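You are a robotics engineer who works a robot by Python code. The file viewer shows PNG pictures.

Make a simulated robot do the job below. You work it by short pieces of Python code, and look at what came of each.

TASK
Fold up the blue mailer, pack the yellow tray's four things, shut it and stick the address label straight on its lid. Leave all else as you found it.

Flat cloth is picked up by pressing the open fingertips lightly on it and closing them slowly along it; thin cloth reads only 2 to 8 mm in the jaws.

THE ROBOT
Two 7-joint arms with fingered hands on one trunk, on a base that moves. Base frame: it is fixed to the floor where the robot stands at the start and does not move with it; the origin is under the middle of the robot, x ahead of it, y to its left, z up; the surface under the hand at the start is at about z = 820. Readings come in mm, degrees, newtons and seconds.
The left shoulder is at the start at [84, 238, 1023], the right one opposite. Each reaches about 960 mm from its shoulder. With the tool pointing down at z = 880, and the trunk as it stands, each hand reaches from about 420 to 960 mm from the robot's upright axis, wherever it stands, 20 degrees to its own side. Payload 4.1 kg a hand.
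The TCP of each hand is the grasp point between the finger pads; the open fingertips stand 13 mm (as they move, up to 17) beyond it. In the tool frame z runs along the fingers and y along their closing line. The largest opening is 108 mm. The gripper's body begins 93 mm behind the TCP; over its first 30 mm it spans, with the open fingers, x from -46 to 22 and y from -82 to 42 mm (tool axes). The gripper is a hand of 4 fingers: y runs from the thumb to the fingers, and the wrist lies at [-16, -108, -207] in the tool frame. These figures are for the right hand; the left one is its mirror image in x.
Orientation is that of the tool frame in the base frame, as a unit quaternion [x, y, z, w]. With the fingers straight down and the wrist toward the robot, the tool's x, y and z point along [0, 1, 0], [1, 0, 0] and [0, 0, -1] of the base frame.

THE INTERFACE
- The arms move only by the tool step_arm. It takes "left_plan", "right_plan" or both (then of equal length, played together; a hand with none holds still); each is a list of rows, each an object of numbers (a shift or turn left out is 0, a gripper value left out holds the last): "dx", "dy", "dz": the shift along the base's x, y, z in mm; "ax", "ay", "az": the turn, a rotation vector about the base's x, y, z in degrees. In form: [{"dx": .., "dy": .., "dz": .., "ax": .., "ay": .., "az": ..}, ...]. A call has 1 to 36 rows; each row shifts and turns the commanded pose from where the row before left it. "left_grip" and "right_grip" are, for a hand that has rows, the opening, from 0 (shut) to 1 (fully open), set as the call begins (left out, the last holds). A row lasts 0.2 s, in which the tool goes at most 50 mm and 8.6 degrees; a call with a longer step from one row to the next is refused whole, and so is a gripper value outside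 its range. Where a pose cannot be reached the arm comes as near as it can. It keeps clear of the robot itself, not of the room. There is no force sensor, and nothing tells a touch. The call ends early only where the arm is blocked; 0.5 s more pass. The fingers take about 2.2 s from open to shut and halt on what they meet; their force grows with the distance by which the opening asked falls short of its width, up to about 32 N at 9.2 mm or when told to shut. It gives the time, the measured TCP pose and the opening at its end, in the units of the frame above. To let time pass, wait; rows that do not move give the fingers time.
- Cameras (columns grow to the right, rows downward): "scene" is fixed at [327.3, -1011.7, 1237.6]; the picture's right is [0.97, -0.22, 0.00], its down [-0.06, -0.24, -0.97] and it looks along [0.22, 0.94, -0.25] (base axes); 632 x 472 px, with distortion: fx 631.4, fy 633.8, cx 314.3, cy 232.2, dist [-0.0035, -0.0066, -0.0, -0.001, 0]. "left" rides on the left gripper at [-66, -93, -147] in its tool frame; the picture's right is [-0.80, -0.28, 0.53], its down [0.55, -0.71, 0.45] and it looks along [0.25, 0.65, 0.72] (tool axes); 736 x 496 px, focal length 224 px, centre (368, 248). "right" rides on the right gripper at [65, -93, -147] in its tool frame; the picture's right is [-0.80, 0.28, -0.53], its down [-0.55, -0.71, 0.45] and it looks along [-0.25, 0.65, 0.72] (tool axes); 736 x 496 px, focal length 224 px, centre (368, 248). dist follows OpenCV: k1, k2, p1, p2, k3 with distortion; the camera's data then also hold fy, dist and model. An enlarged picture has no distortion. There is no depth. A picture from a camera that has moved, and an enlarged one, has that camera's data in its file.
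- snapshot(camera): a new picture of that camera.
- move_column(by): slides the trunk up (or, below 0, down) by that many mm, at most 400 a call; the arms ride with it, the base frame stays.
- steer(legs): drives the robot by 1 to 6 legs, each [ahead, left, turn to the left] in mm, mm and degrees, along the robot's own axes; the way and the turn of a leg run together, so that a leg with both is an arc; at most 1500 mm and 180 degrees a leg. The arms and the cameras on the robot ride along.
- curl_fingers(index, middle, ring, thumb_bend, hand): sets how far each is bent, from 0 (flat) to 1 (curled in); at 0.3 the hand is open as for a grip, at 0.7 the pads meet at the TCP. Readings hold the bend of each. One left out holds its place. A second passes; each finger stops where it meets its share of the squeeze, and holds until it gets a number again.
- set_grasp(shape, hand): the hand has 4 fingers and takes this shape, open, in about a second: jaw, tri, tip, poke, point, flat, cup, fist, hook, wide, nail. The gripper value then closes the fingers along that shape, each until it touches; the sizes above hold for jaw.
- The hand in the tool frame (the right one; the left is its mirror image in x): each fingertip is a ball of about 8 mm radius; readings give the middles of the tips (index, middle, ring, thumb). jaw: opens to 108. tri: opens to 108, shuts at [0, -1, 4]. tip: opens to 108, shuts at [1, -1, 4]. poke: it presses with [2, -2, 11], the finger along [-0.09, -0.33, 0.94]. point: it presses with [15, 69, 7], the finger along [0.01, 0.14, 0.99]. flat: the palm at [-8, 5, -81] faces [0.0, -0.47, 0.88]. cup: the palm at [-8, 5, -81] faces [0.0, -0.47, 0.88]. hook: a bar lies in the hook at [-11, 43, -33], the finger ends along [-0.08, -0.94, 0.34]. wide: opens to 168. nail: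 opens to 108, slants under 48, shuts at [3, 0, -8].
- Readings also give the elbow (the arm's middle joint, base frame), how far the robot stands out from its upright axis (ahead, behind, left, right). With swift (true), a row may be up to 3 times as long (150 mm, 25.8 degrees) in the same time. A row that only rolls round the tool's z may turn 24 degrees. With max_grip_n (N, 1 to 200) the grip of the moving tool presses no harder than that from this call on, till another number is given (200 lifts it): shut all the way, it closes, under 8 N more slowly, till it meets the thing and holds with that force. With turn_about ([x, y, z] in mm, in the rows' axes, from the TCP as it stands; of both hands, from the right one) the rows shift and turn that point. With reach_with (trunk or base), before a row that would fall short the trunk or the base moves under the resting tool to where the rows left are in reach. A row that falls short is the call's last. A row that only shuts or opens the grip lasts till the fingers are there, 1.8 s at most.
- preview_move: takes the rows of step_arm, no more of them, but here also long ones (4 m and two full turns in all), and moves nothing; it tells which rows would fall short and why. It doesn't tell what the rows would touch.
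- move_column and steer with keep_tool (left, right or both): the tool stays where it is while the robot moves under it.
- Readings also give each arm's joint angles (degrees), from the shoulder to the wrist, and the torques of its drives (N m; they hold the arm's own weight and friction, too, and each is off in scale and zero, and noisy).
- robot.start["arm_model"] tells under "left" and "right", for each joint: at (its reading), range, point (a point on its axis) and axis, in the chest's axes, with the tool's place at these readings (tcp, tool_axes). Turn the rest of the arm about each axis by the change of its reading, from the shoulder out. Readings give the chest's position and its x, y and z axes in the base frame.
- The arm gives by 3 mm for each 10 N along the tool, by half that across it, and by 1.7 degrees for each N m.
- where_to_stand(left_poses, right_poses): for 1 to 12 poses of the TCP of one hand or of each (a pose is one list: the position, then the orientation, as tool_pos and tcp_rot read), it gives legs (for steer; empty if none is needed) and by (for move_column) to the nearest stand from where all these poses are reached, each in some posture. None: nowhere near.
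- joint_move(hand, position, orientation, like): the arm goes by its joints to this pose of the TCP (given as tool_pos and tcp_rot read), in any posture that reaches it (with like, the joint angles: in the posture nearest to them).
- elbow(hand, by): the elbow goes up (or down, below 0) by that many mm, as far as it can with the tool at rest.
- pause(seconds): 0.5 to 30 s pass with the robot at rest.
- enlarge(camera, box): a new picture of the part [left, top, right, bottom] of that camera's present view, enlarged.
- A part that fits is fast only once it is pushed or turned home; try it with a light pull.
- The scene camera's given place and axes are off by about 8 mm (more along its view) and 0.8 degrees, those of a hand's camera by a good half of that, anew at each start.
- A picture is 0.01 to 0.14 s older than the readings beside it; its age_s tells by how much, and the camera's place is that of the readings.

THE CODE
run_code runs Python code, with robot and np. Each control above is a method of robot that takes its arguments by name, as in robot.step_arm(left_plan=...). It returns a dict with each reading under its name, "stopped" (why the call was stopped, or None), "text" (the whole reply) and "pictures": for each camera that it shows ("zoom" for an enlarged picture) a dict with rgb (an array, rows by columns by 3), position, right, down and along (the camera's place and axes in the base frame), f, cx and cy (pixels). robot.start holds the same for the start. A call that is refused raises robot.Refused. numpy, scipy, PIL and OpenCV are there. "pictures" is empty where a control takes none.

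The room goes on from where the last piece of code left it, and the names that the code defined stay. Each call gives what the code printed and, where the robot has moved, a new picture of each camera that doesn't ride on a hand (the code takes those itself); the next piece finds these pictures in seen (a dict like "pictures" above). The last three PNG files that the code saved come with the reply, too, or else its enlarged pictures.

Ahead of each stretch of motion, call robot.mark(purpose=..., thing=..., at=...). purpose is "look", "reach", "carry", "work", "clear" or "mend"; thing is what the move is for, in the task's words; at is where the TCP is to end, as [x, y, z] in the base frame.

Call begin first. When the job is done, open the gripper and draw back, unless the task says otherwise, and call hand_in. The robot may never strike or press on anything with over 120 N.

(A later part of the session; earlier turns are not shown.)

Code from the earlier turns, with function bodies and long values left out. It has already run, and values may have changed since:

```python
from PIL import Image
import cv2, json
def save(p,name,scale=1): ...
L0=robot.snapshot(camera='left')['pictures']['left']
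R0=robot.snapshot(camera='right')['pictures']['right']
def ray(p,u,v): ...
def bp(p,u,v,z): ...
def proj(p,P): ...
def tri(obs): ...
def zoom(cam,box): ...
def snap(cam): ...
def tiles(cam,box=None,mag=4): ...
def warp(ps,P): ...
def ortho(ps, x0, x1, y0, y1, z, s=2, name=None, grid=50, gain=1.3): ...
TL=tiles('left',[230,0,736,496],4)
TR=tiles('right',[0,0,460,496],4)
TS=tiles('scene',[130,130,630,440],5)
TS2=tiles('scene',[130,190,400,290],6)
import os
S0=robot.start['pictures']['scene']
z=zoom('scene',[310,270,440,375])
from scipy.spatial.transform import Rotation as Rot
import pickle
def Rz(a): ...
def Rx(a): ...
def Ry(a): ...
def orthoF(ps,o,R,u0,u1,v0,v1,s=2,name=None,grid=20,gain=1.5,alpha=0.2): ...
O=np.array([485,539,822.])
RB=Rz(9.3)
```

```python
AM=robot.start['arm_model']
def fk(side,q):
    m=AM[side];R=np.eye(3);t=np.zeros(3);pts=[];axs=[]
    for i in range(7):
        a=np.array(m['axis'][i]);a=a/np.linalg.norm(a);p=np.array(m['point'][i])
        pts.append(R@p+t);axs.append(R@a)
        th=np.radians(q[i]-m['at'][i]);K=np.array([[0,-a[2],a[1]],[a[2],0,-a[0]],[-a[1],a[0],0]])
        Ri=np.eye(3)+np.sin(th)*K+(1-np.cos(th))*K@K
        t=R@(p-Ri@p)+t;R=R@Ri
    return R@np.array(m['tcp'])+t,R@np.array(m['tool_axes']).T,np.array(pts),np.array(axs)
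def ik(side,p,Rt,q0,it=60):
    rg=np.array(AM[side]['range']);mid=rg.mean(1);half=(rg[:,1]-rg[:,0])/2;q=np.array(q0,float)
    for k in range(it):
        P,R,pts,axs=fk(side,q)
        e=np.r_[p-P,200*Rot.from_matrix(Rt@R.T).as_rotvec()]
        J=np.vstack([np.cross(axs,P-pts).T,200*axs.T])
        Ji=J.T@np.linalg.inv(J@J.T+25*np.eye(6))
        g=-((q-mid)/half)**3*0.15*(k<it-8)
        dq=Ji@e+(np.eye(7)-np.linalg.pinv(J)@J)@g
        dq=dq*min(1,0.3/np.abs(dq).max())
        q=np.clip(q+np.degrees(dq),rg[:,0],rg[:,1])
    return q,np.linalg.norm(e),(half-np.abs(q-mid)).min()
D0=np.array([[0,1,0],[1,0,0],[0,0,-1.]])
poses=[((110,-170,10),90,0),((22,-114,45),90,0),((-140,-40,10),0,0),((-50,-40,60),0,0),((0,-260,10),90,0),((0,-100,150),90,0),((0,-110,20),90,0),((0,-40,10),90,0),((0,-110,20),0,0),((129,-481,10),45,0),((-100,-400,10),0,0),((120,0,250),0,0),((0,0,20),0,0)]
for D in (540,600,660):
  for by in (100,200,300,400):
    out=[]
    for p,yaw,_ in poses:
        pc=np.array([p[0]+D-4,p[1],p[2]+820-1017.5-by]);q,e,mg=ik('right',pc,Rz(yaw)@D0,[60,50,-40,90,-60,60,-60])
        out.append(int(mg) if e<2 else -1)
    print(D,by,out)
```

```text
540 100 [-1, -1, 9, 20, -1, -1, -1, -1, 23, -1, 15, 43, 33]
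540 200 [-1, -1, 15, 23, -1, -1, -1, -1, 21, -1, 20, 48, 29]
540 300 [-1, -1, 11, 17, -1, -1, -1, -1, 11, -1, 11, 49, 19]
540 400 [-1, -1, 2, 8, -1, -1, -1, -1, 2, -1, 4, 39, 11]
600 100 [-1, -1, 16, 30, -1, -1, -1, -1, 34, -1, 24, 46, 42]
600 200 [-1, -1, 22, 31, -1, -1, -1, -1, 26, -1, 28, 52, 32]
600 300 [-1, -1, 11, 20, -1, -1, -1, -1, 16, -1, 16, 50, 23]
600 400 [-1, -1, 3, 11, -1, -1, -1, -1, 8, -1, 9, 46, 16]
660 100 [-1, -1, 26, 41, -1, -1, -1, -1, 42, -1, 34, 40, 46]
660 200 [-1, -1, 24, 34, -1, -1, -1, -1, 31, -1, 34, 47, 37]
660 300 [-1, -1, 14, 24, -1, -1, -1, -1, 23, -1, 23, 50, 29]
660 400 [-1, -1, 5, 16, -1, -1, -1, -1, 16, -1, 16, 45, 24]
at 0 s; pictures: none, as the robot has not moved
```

```python
qR=np.array(robot.start['right_joint angles']);qL=np.array(robot.start['left_joint angles'])
def sweep(side,q0,p,D,by,yaws):
    pc=np.array([p[0]+D-4,p[1],p[2]+820-1017.5-by]);q=q0
    q,e,mg=ik(side,pc,D0,q)
    for sgn in (1,-1):
        qq=q
        for yaw in yaws:
            qq,e,mg=ik(side,pc,Rz(sgn*yaw)@D0,qq)
            print(side,sgn*yaw,np.round(qq),round(e,1),round(mg),np.round(fk(side,qq)[2][3]))
sweep('right',qR,(0,-130,20),620,150,[0,30,45,60,75,90])
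sweep('right',np.array([103.4,53.4,-53.4,99.2,80.5,-101.9,66]),(0,-130,20),620,150,[0,30,45,60,75,90])
sweep('left',qL,(0,130,20),620,150,[0,30,45,60,75,90])
```

```text
right 0 [  83.   51.  -92.  104. -131.   61.  -94.] 0.0 33 [ 420. -427.   36.]
right 30 [  82.   57.  -95.  100. -117.   36. -133.] 0.0 39 [ 400. -458.   41.]
right 45 [  76.   58.  -91.   94.  -98.   31. -169.] 0.0 3 [ 388. -474.   13.]
right 60 [  58.   54.  -65.   88.  -89.   47. -172.] 107.1 0 [ 367. -482.  -79.]
right 75 [  51.   45.  -47.   79.  -89.   64. -172.] 190.5 0 [ 368. -450. -139.]
right 90 [  52.   38.  -41.   68.  -88.   77. -172.] 259.2 0 [ 386. -409. -156.]
right 0 [  83.   51.  -92.  104. -131.   61.  -94.] 0.0 33 [ 420. -427.   36.]
right -30 [  93.   41. -103.   99. -122.   74.  -63.] 0.0 41 [ 449. -355.   70.]
right -45 [  96.   37. -107.   93. -113.   78.  -52.] 0.0 37 [ 458. -321.   79.]
right -60 [  97.   33. -109.   87. -105.   82.  -44.] 0.0 33 [ 463. -296.   79.]
right -75 [  96.   30. -110.   80.  -96.   86.  -36.] 0.0 29 [ 466. -279.   72.]
right -90 [  95.   28. -110.   73.  -89.   90.  -29.] 0.0 25 [ 469. -267.   60.]
right 0 [ 51.  46. -67. 118.  28. -83.  81.] 0.0 26 [ 363. -454. -144.]
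right 30 [ 50.  52. -64. 117.  40. -61.  50.] 0.0 27 [ 345. -485. -125.]
right 45 [ 51.  54. -63. 115.  52. -55.  29.] 0.0 29 [ 344. -491. -116.]
right 60 [ 52.  54. -60. 112.  67. -52.   6.] 0.0 32 [ 349. -489. -110.]
right 75 [ 53.  51. -56. 106.  82. -57. -18.] 0.0 38 [ 358. -479. -113.]
right 90 [ 54.  48. -53. 100.  93. -65. -38.] 0.0 44 [ 370. -461. -117.]
right 0 [ 51.  46. -67. 118.  28. -83.  81.] 0.0 26 [ 363. -454. -144.]
right -30 [  55.   39.  -69.  115.   30. -104.  108.] 0.0 11 [ 391. -407. -148.]
right -45 [  62.   38.  -75.  112.   39. -109.  126.] 0.0 6 [ 415. -387. -116.]
right -60 [  73.   37.  -86.  109.   56. -107.  147.] 0.0 8 [ 443. -364.  -53.]
right -75 [  83.   35.  -96.  104.   72. -102.  163.] 0.0 9 [ 459. -331.    1.]
right -90 [  90.   31. -102.   98.   86.  -97.  172.] 5.3 0 [ 467. -297.   36.]
left 0 [ 50.  46. -65. 118.  27. -83.  80.] 0.0 26 [ 359.  451. -150.]
left 30 [  54.   39.  -68.  115.   29. -104.  107.] 0.0 11 [ 388.  405. -152.]
left 45 [  61.   38.  -74.  112.   38. -110.  126.] 0.0 5 [ 413.  387. -120.]
left 60 [  73.   37.  -86.  109.   55. -107.  147.] 0.0 8 [442. 364. -54.]
left 75 [  83.   35.  -95.  104.   72. -102.  163.] 0.0 9 [459. 331.   0.]
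left 90 [  90.   32. -102.   98.   86.  -97.  172.] 5.0 0 [466. 297.  36.]
left 0 [ 50.  46. -65. 118.  27. -83.  80.] 0.0 26 [ 359.  451. -150.]
left -30 [ 50.  52. -64. 117.  40. -61.  49.] 0.0 27 [ 343.  484. -126.]
left -45 [ 50.  54. -62. 115.  52. -54.  29.] 0.0 29 [ 343.  490. -116.]
left -60 [ 52.  54. -60. 112.  68. -52.   6.] 0.0 32 [ 348.  488. -109.]
left -75 [ 52.  52. -56. 106.  83. -57. -18.] 0.0 38 [ 356.  478. -112.]
left -90 [ 53.  48. -52. 100.  93. -65. -39.] 0.0 44 [ 369.  460. -116.]
at 0 s; pictures: none, as the robot has not moved
```

```python
st=dict(robot.start)
def upd(r,quiet=False):
    global st
    for k,v in r.items():
        if k not in('pictures',): st[k]=v
    if r.get('stopped'): print('STOPPED:',r['stopped'])
    return r
def pose(side): return np.array(st[side+'_tool_pos'],float),Rot.from_quat(st[side+'_tcp_rot']).as_matrix()
D=580
tgt=O[:2]-D*RB[:2,0]
th=np.radians(9.3)
M=np.array([[np.sin(th),np.cos(th)-1],[1-np.cos(th),np.sin(th)]])/th
leg=np.linalg.solve(M,tgt-np.array([0.3,0]));print(tgt,leg)
robot.mark(purpose='reach',thing='blue mailer',at=[500,620,835])
r=upd(robot.move_column(by=150))
r=upd(robot.steer(legs=[[float(leg[0]),float(leg[1]),9.3]]))
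print(r['text'])
L1=snap('left');R1=snap('right');save(L1,'l.png',1.6);save(R1,'r.png',1.6)
```

```text
[-87.37631552 445.26978376] [-51.34661434 451.4073688 ]
clock: 5.9
left_tool_pos: [355.7, 951.3, 1196.1]
left_tcp_rot: [0.646, 0.763, -0.002, 0.0]
left_gripper_width: 107.8
left_shape: jaw
left_bend: [0.3, 0.3, 0.3, 0.3]
left_fingertips: [[-8.7, 60.8, 4.0], [10.5, 61.8, 3.8], [28.0, 61.9, 0.4], [6.7, -61.3, 1.6]]
left_joint angles: [38.7, 82.3, 6.2, 124.8, 84.4, -101.7, 44.3]
left_joint torques: [12.49, 14.39, 7.24, -0.51, -1.24, 0.6, 0.07]
left_elbow: [20.2, 1071.0, 1174.8]
right_tool_pos: [475.4, 460.2, 1246.9]
right_tcp_rot: [0.647, 0.762, -0.001, 0.0]
right_gripper_width: 107.6
right_shape: jaw
right_bend: [0.3, 0.3, 0.3, 0.3]
right_fingertips: [[9.1, 61.0, 4.1], [-9.9, 62.1, 4.7], [-28.4, 61.8, -0.5], [-6.9, -61.2, 2.2]]
right_joint angles: [103.5, 53.4, -53.3, 99.0, -99.4, 102.1, -114.2]
right_joint torques: [26.8, 8.7, 7.73, -3.0, -0.08, -0.63, 0.13]
right_elbow: [375.6, 111.7, 1341.4]
trunk travel left (down, up): [-673.0, 267.0]
robot x, y, heading: [-85.9, 438.9, 9.5]
stands out: [639.0, 289.0, 683.0, 475.0]
chest position: [-82.0, 443.8, 1166.9]
chest axes: [[0.9866, 0.1632, -0.0037], [-0.1632, 0.9866, -0.001], [0.0035, 0.0016, 1.0]]
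at 6 s; pictures: scene, l.png, r.png
```

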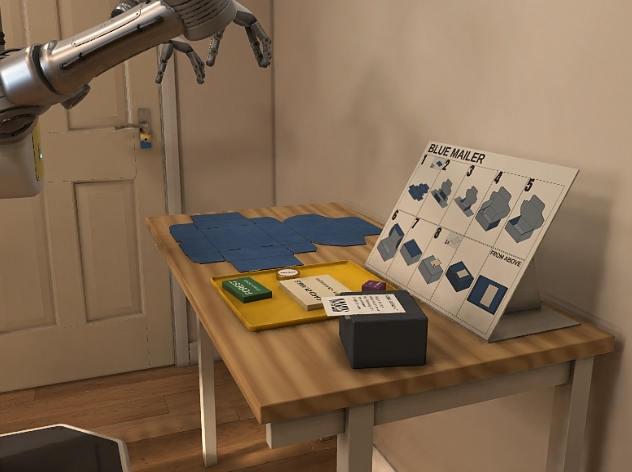

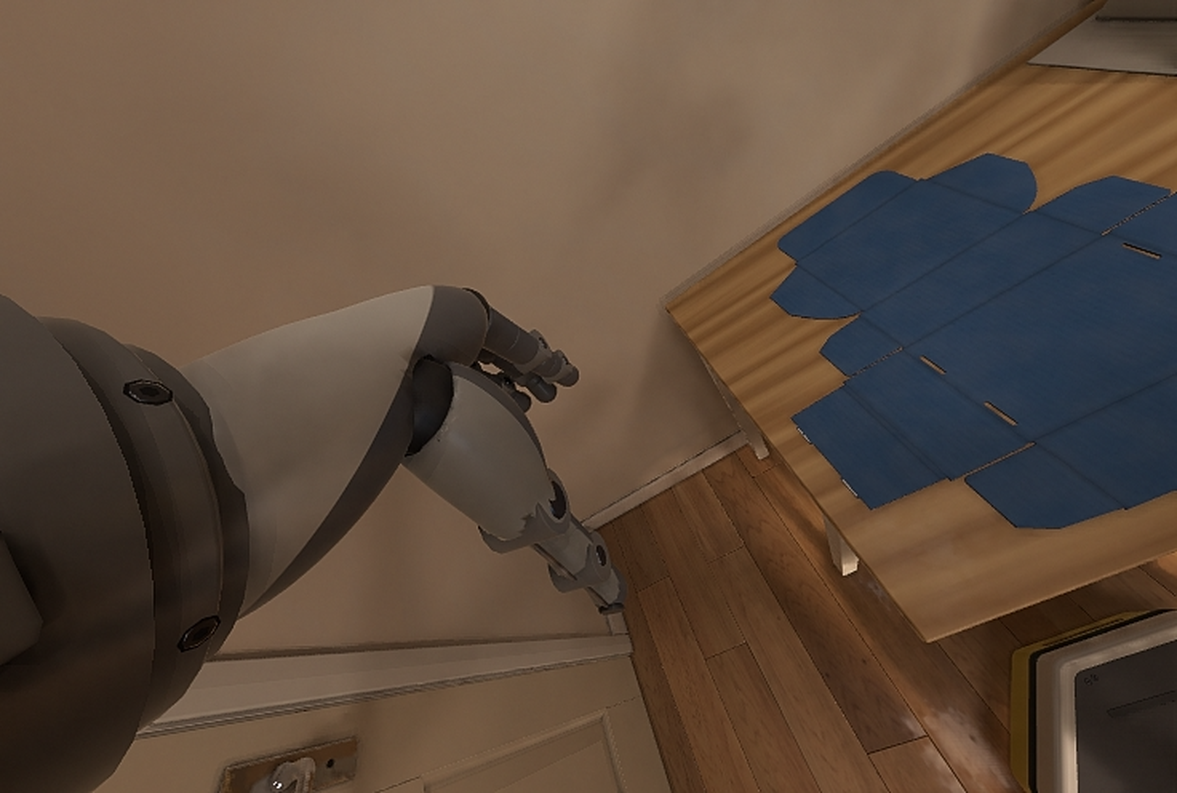

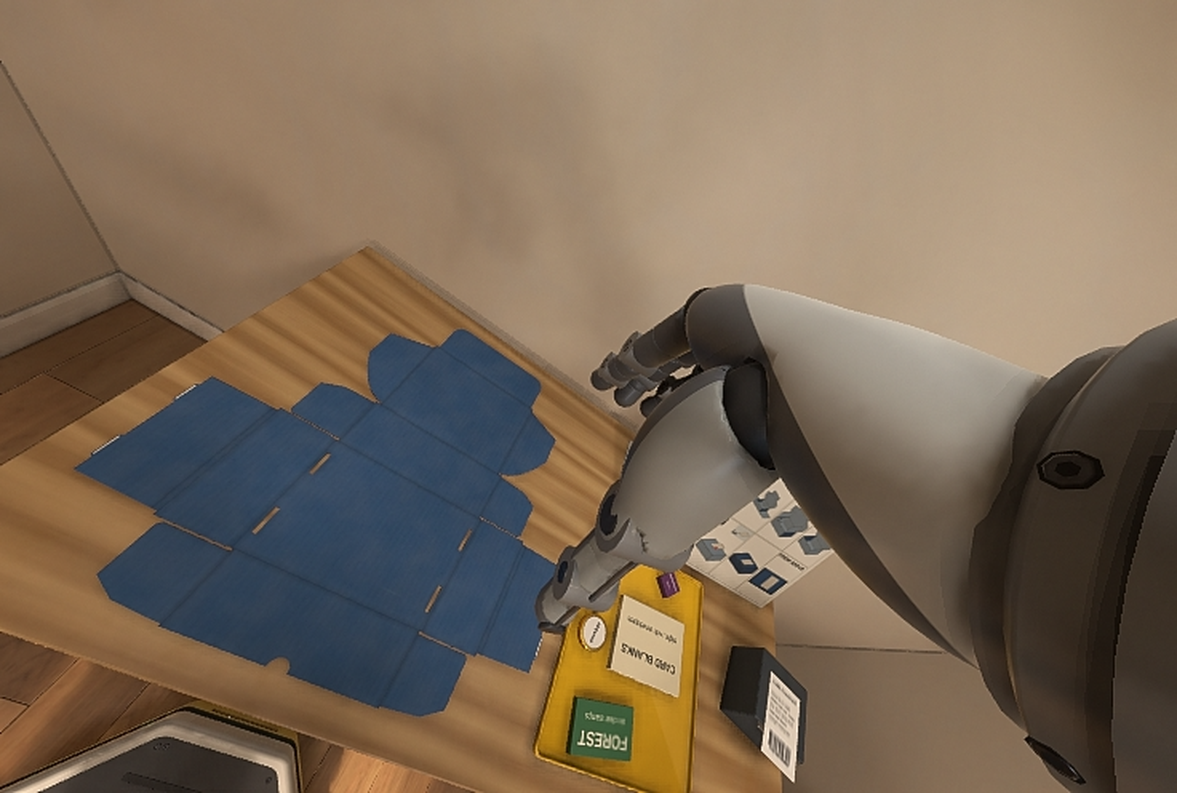

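```python
TL1=tiles('left',[440,80,736,350],4)
TR1=tiles('right',[30,190,520,496],4)
TS1=tiles('scene',[130,0,300,100],5)
views=[dict(cam='left',ps=TL,tool=(np.array(robot.start['left_tool_pos']),Rot.from_quat(robot.start['left_tcp_rot']).as_matrix())),
       dict(cam='right',ps=TR,tool=(np.array(robot.start['right_tool_pos']),Rot.from_quat(robot.start['right_tcp_rot']).as_matrix())),
       dict(cam='scene',ps=TS2),
       dict(cam='left',ps=TL1,tool=pose('left')),dict(cam='right',ps=TR1,tool=pose('right'))]
for i in (3,4): orthoF(views[i]['ps'],O,RB,-220,420,-340,340,s=2,name=f'o{i}.png',grid=50)
```

```text
at 6 s; pictures: o3.png, o4.png
```

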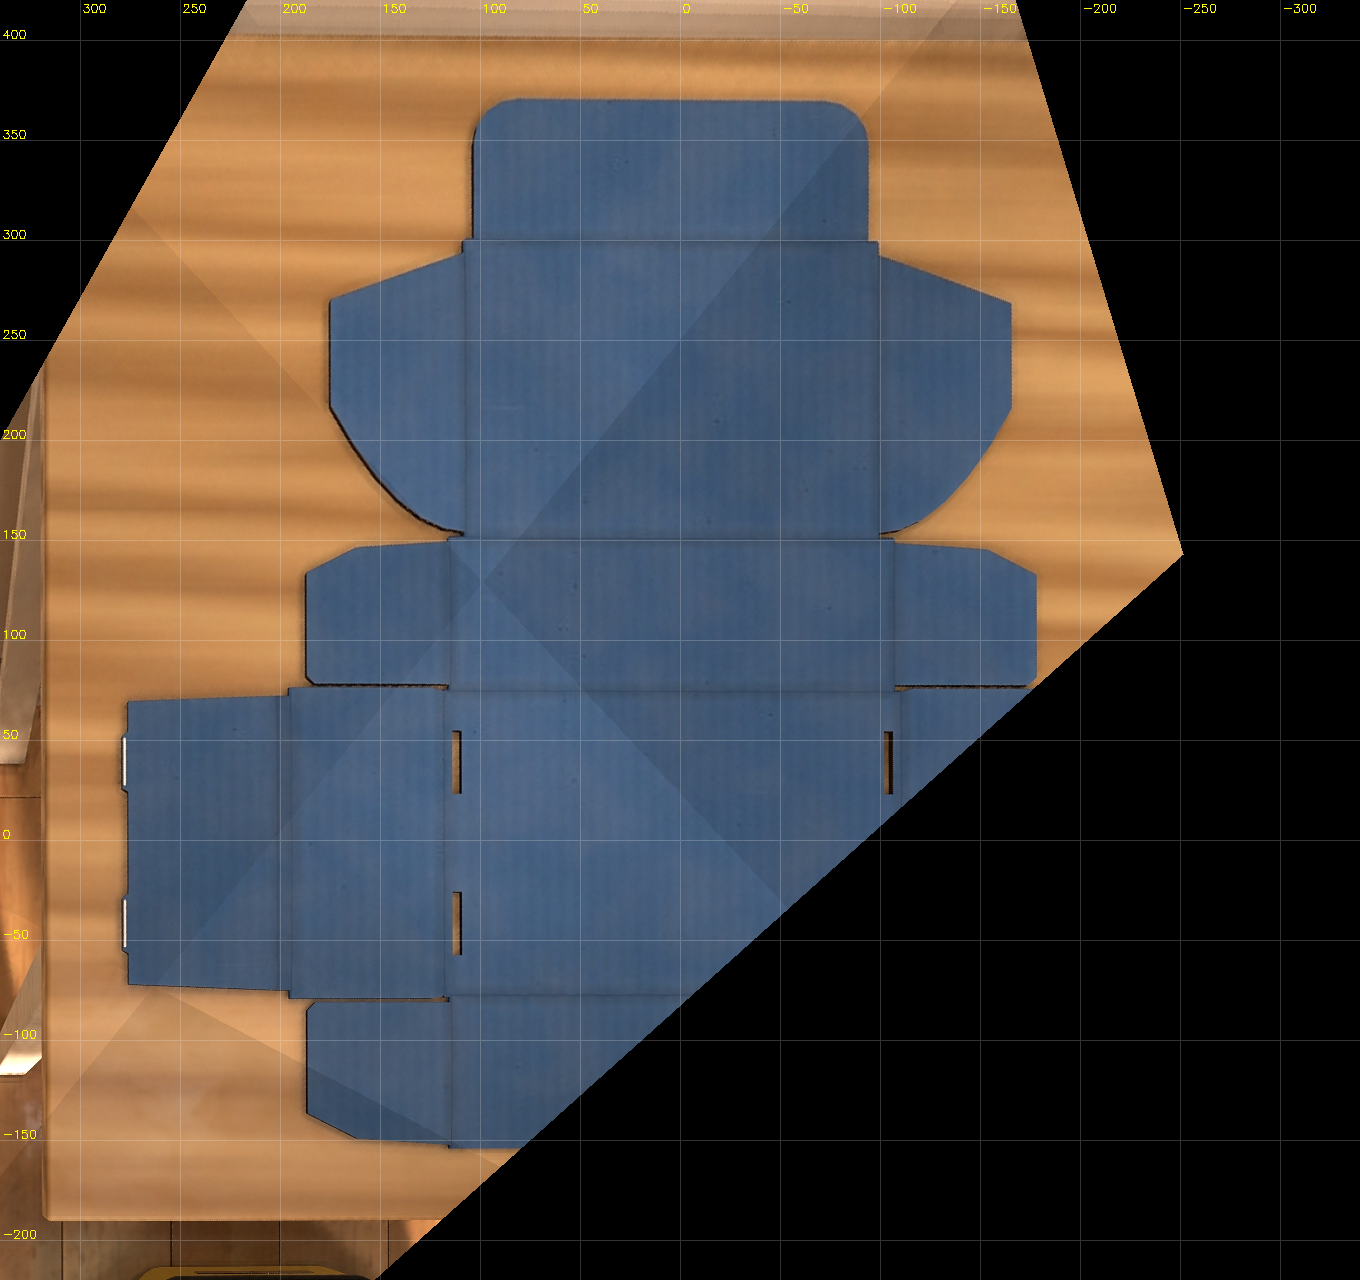

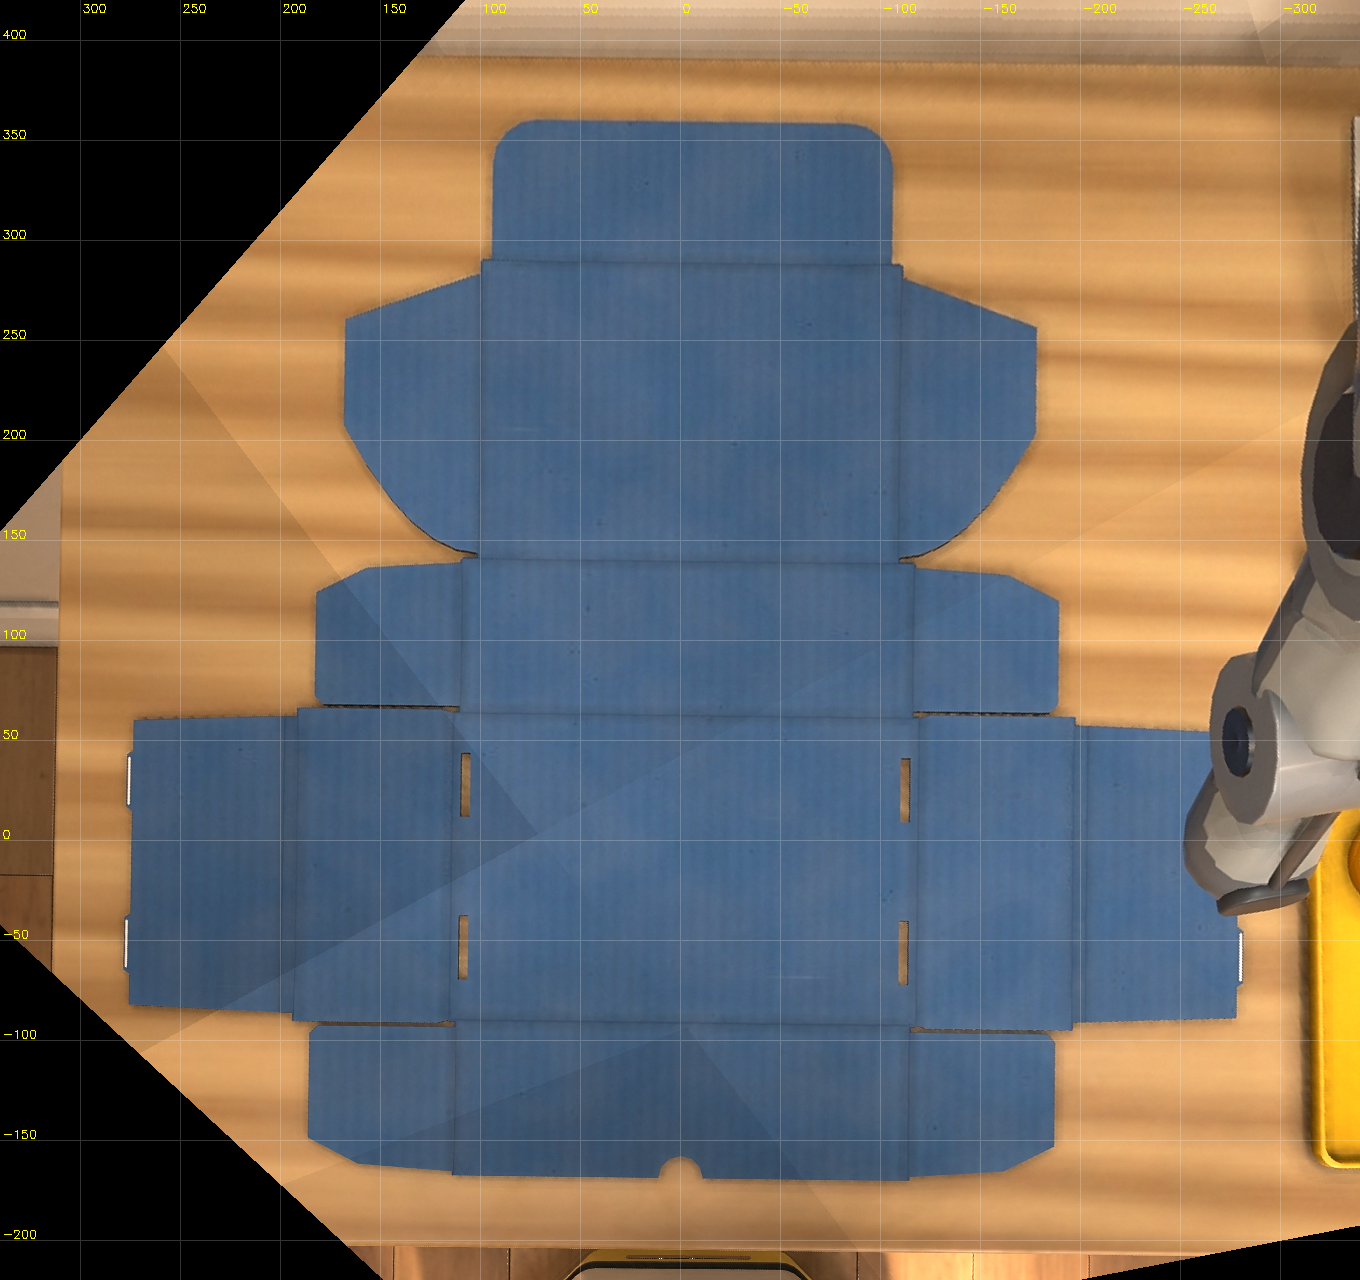

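```python
BO=np.array([480.,538.,820.]);BR=Rz(9.2)   # box frame: origin on the table
def W(p): return BO+BR@np.asarray(p,float)
def Bx(P): return (np.asarray(P,float)-BO)@BR
def chest(): return np.array(st['chest position']),np.array(st['chest axes']).T
def ikW(side,P,R,q0=None):
    c,C=chest()
    if q0 is None: q0=st[side+'_joint angles']
    return ik(side,C.T@(P-c),C.T@R,q0)
P=W([-125,-70,190]);Rt=BR@Ry(-10)@D0
q,e,mg=ikW('right',P,Rt,[51,46,-67,118,28,-83,81]);print(np.round(q),e,mg)
robot.mark(purpose='reach',thing='blue mailer front wall',at=W([-140,-60,10]).round().tolist())
r=upd(robot.set_grasp(shape='nail',hand='right'))
try:
    r=upd(robot.joint_move(hand='right',position=P.round(1).tolist(),orientation=Rot.from_matrix(Rt).as_quat().tolist(),like=q.round(1).tolist()))
except robot.Refused as ex: print('refused',ex)
print(r['text'])
R2=snap('right');save(R2,'r.png',1.6)
```

```text
[  82.   48.  -82.  144.   42. -111.  121.] 98.55180064105178 0.0
clock: 10.0
left_tool_pos: [355.4, 951.7, 1196.0]
left_tcp_rot: [0.646, 0.763, -0.002, 0.0]
left_gripper_width: 107.8
left_shape: jaw
left_bend: [0.3, 0.3, 0.3, 0.3]
left_fingertips: [[-8.7, 60.8, 4.0], [10.5, 61.8, 3.8], [28.0, 61.9, 0.4], [6.7, -61.3, 1.6]]
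left_joint angles: [38.9, 82.3, 5.9, 124.8, 84.3, -101.7, 44.4]
left_joint torques: [12.35, 14.58, 7.07, -0.76, -1.22, 0.64, 0.15]
left_elbow: [19.9, 1068.9, 1175.4]
right_tool_pos: [368.3, 449.8, 1010.7]
right_tcp_rot: [0.645, 0.759, 0.067, 0.053]
right_gripper_width: 99.7
right_shape: nail
right_bend: [0.31, 0.93, 0.95, 0.31]
right_fingertips: [[0.9, 60.9, 2.4], [-10.4, -3.6, -51.5], [-27.8, -8.4, -58.9], [-6.9, -61.2, 2.2]]
right_joint angles: [148.8, 26.5, -128.7, 138.5, -122.8, 49.9, -28.9]
right_joint torques: [19.02, 11.35, 1.94, -2.71, -0.28, 0.62, 0.11]
right_elbow: [229.1, 321.7, 1518.5]
trunk travel left (down, up): [-673.0, 267.0]
robot x, y, heading: [-85.9, 438.8, 9.5]
stands out: [602.0, 289.0, 684.0, 296.0]
chest position: [-84.4, 444.5, 1166.5]
chest axes: [[0.9866, 0.1632, -0.003], [-0.1632, 0.9866, -0.002], [0.0026, 0.0024, 1.0]]
at 10 s; pictures: scene, r.png
```

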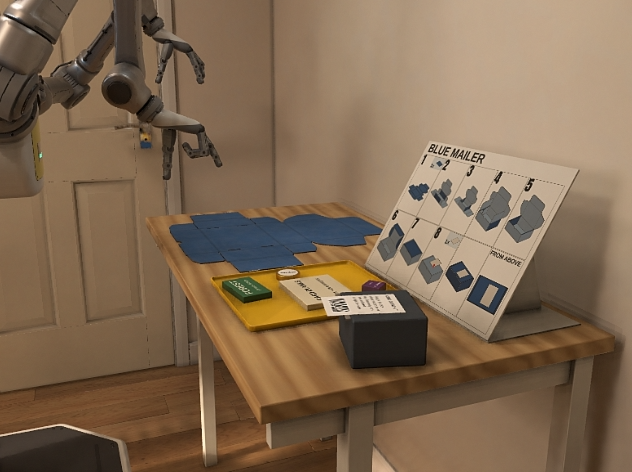

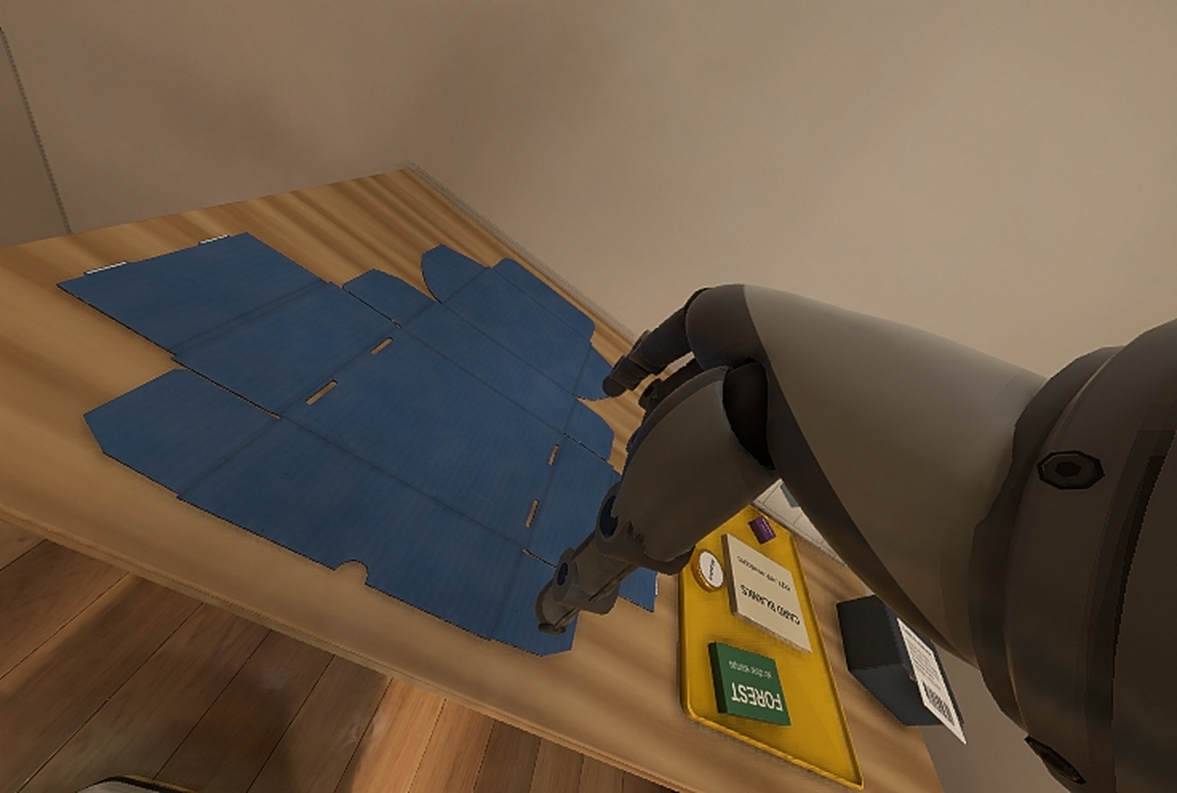

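```python
TR2=tiles('right',[20,130,620,496],4);views.append(dict(cam='right',ps=TR2,tool=pose('right')))
def rows_to(p0,R0,wps,ds=35,da=7,n=None):
    rows=[];p,R=np.array(p0,float),R0
    for wp in wps:
        P,Rt=wp[0],wp[1]
        dp=np.asarray(P)-p;rv=np.degrees(Rot.from_matrix(Rt@R.T).as_rotvec())
        k=wp[2] if len(wp)>2 else max(1,int(np.ceil(max(np.linalg.norm(dp)/ds,np.linalg.norm(rv)/da))))
        for i in range(k): rows.append(dict(zip(('dx','dy','dz','ax','ay','az'),[round(float(x),3) for x in np.r_[dp/k,rv/k]])))
        p,R=np.asarray(P,float),Rt
    return rows
def OR(yaw=0,pitch=0,roll=0):  # pitch>0 raises the finger side; roll about the hand's own forward axis
    return BR@Rz(yaw)@Ry(-pitch)@Rx(roll)@D0
def prev(side,wps):
    p,R=pose(side)
    r=robot.preview_move(**{side+'_plan':rows_to(p,R,[(W(a),b,1) for a,b in wps])})
    print(r['text'])
prev('right',[((-135,-60,10),OR(0,15)),((-50,-60,70),OR(0,15)),((-50,-100,150),OR(30,15)),((0,-200,100),OR(60,15)),((0,-260,10),OR(90,15)),((0,-100,150),OR(90,15)),((0,-110,20),OR(90))])
q=st['right_joint angles']
for p,Rr in [((-135,-60,10),OR(0,15)),((-50,-60,70),OR(0,15)),((-50,-100,150),OR(30,15)),((0,-200,100),OR(60,15)),((0,-260,10),OR(90,15)),((0,-100,150),OR(90,15)),((0,-110,20),OR(90))]:
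    q,e,mg=ikW('right',W(p),Rr,q);print(p,np.round(q),round(e,1),round(mg))
```

```text
every row is in reach
right fingertips at the last pose, as now bent (base frame): [[486.0, 489.0, 837.0], [507.0, 426.0, 890.0], [525.0, 425.0, 898.0], [514.0, 369.0, 837.0]]
(-135, -60, 10) [ 106.   16. -121.  133. -144.   91.  -24.] 0.0 11
(-50, -60, 70) [ 101.   37. -106.  127. -143.   83.  -54.] 0.0 17
(-50, -100, 150) [  79.   68.  -73.  132. -135.   55. -112.] 0.0 12
(0, -200, 100) [ 113.   66. -136.  107. -143.  -15. -117.] 0.0 11
(0, -260, 10) [  97.   58. -135.   83. -162.  -49. -124.] 0.0 2
(0, -100, 150) [ 119.   49. -136.   96. -154.  -39. -111.] 0.0 10
(0, -110, 20) [ 113.   34. -144.   91. -149.  -30. -116.] 0.0 3
at 14 s; pictures: scene, 113_zoom.png, 114_zoom.png, 115_zoom.png
```

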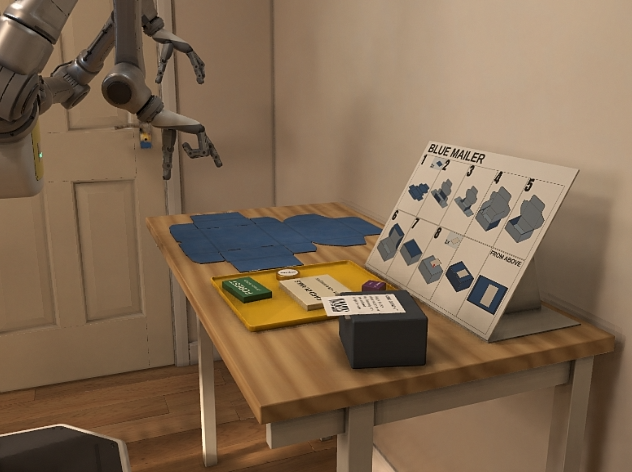

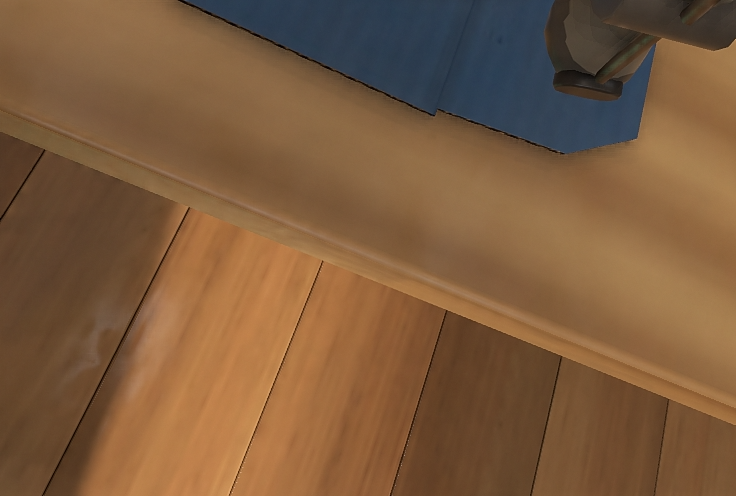

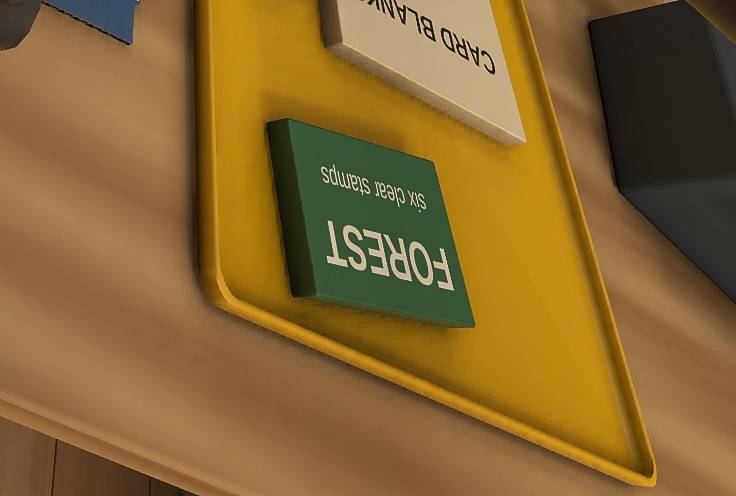

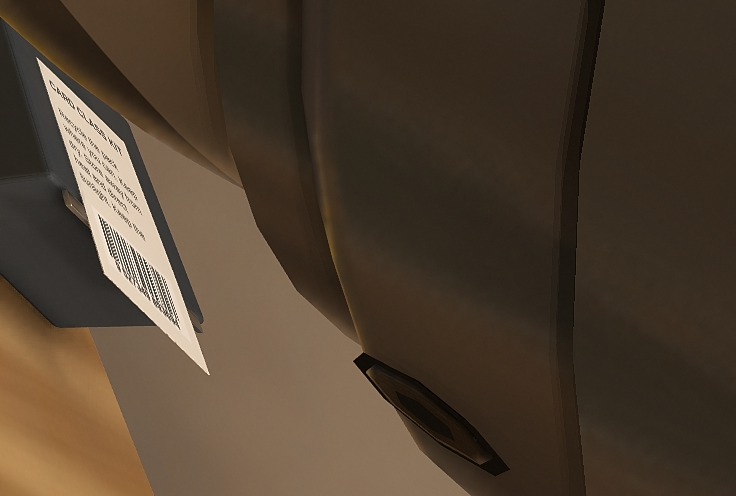

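```python
cmd={s:pose(s) for s in('left','right')}
def resample(p0,R0,wps,n):
    # n rows along the waypoint path, evenly by effort
    P=[np.array(p0,float)]+[np.asarray(w[0],float) for w in wps];Rs=[R0]+[w[1] for w in wps]
    seg=[max(np.linalg.norm(P[i+1]-P[i])/40,np.degrees(np.linalg.norm(Rot.from_matrix(Rs[i+1]@Rs[i].T).as_rotvec()))/7.5,1e-6) for i in range(len(wps))]
    c=np.r_[0,np.cumsum(seg)]
    if n is None: return c[-1]
    out=[]
    for s in np.linspace(0,c[-1],n+1)[1:]:
        i=min(np.searchsorted(c,s-1e-9)-1,len(seg)-1);i=max(i,0);f=(s-c[i])/seg[i]
        out.append((P[i]+f*(P[i+1]-P[i]),Rot.from_rotvec(f*Rot.from_matrix(Rs[i+1]@Rs[i].T).as_rotvec()).as_matrix()@Rs[i],1))
    return out
def show(sides=('left','right')):
    for s in sides:
        p,R=pose(s);e=p-cmd[s][0];er=np.degrees(Rot.from_matrix(R@cmd[s][1].T).as_rotvec())
        print(s,'box',Bx(p).round(1),'err',(e@BR).round(1),(er@BR).round(1),'w',st[s+'_gripper_width'],'q',np.round(st[s+'_joint angles']).astype(int).tolist())
        print('   tips',[Bx(p+R@np.array(t)).round(1).tolist() for t in st[s+'_fingertips']])
KNOWN=None
def extra(r):
    keys=('clock','left_','right_','trunk','robot x','stands','chest')
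    for l in r['text'].split('\n'):
        if not l.startswith(keys): print('  >>',l)
def go(left=None,right=None,lg=None,rg=None,n=None,preview=False,quiet=False,**kw):
    # waypoints in the base frame: [(P,R)] resampled to n rows, or [(P,R,k)] with k rows each
    W_={'left':left,'right':right};args={}
    act=[s for s in W_ if W_[s]]
    expl=[s for s in act if len(W_[s][0])>2]
    if expl: n=max(sum(w[2] for w in W_[s]) for s in expl)
    elif n is None: n=max(1,int(np.ceil(max(resample(*cmd[s],W_[s],None) for s in act))))
    for s in act:
        wp=W_[s] if s in expl else resample(*cmd[s],W_[s],n)
        rows=rows_to(*cmd[s],wp);rows+=[{}]*(n-len(rows))
        args[s+'_plan']=[r if r else {'dx':0} for r in rows]
    if preview:
        r=robot.preview_move(**args);print(r['text']);return r
    if lg is not None: args['left_grip']=lg
    if rg is not None: args['right_grip']=rg
    r=upd(robot.step_arm(**args,**kw))
    for s in act: cmd[s]=(np.asarray(W_[s][-1][0],float),W_[s][-1][1])
    extra(r)
    if r.get('stopped'):
        for s in act: cmd[s]=pose(s)
    if not quiet: show(act)
    return r
Lw=[(W([0,200,230]),OR(-55)),(W([10,80,100]),OR(-90))]
Rw=[(W([-135,-70,100]),OR(0,10))]
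r=go(Lw,Rw,preview=True)
print(r.keys())
```

```text
every row is in reach
left fingertips at the last pose, as now bent (base frame): [[477.0, 554.0, 919.0], [496.0, 556.0, 919.0], [514.0, 559.0, 923.0], [474.0, 677.0, 920.0]]
right fingertips at the last pose, as now bent (base frame): [[417.0, 457.0, 927.0], [346.0, 435.0, 969.0], [344.0, 417.0, 976.0], [300.0, 430.0, 906.0]]
dict_keys(['stopped', 'text', 'every row is in reach', 'left fingertips at the last pose, as now bent (base frame)', 'right fingertips at the last pose, as now bent (base frame)', 'pictures'])
at 16 s; pictures: scene
```

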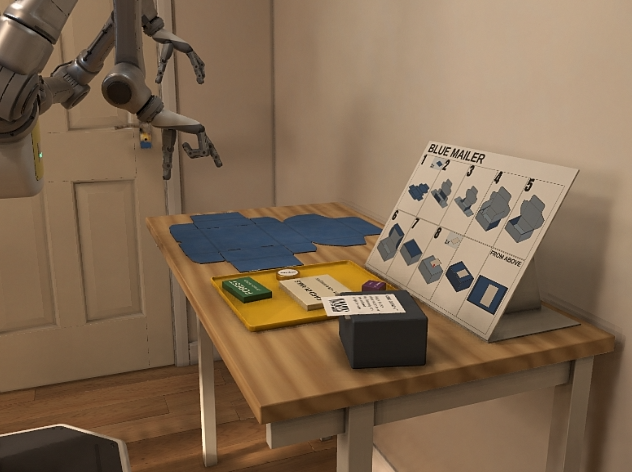

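```python
robot.mark(purpose='reach',thing='blue mailer',at=W([10,80,14]).round().tolist())
r=go(Lw,Rw,lg=0.08,rg=0.38)
print(r['text'])
L3=snap('left');R3=snap('right');save(L3,'l.png',1.6);save(R3,'r.png',1.6)
def zat(cam,P,half=55,name=None,scale=2,cp=None):
    if cp is None: cp=snap(cam) if cam!='scene' else S0
    u,v=proj(cp,P);Wd,H=(632,472) if cam=='scene' else (736,496)
    hw=half;hh=half*H/Wd
    u=np.clip(u,hw,Wd-hw);v=np.clip(v,hh,H-hh)
    z=zoom(cam,[u-hw,v-hh,u+hw,v+hh])
    if name: save(z,name,scale)
    return z
zs=zat('scene',pose('right')[0]+[0,0,10],53,'z.png',2.2)
```

```text
>> left joints allow a turn about the tool's z of: [170.0, -100.0]
  >> right joints allow a turn about the tool's z of: [310.0, -20.0]
left box [  9.6  78.1 103. ] err [-0.4 -1.9  3. ] [ 0.1  0.1 -0. ] w 8.8 q [50, 40, -35, 111, 85, -83, -24]
   tips [[0.9, 65.8, 98.3], [20.0, 66.2, 99.1], [37.1, 65.0, 102.8], [9.1, 90.8, 100.2]]
right box [-134.8  -71.1   98.5] err [ 0.2 -1.1 -1.5] [-0.2 -0.2  0.1] w 41.8 q [133, 15, -127, 139, -133, 66, -15]
   tips [[-108.6, -69.7, 111.9], [-147.5, -81.3, 148.6], [-153.2, -98.2, 156.8], [-164.6, -71.8, 102.4]]
clock: 19.4
left_tool_pos: [477.0, 616.6, 923.0]
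left_tcp_rot: [0.997, 0.08, -0.001, -0.001]
left_gripper_width: 8.8
left_shape: jaw
left_bend: [0.67, 0.67, 0.67, 0.67]
left_fingertips: [[-8.7, 12.3, 4.7], [10.4, 11.9, 3.9], [27.5, 13.1, 0.1], [-0.5, -12.7, 2.8]]
left_joint angles: [49.9, 39.8, -35.2, 111.3, 84.9, -82.8, -23.5]
left_joint torques: [21.28, 6.26, 7.96, 4.35, -0.5, 0.58, 0.15]
left_elbow: [217.7, 923.4, 1010.3]
right_tool_pos: [358.3, 446.3, 918.5]
right_tcp_rot: [0.645, 0.759, 0.067, 0.059]
right_gripper_width: 41.8
right_shape: nail
right_bend: [0.61, 0.93, 0.95, 0.3]
right_fingertips: [[1.3, 28.2, -8.5], [-10.4, -3.6, -51.5], [-27.3, -7.8, -60.6], [-0.7, -28.6, -9.1]]
right_joint angles: [132.7, 15.3, -126.6, 139.1, -133.4, 66.4, -15.1]
right_joint torques: [21.54, 12.98, 2.35, -0.48, 0.08, 0.79, 0.1]
right_elbow: [306.8, 385.4, 1422.5]
left joints allow a turn about the tool's z of: [170.0, -100.0]
right joints allow a turn about the tool's z of: [310.0, -20.0]
trunk travel left (down, up): [-673.0, 267.0]
robot x, y, heading: [-85.9, 438.8, 9.5]
stands out: [649.0, 289.0, 506.0, 308.0]
chest position: [-81.6, 443.7, 1166.1]
chest axes: [[0.9866, 0.1631, -0.0041], [-0.1631, 0.9866, -0.001], [0.0039, 0.0016, 1.0]]
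at 19 s; pictures: scene, l.png, r.png, z.png
```

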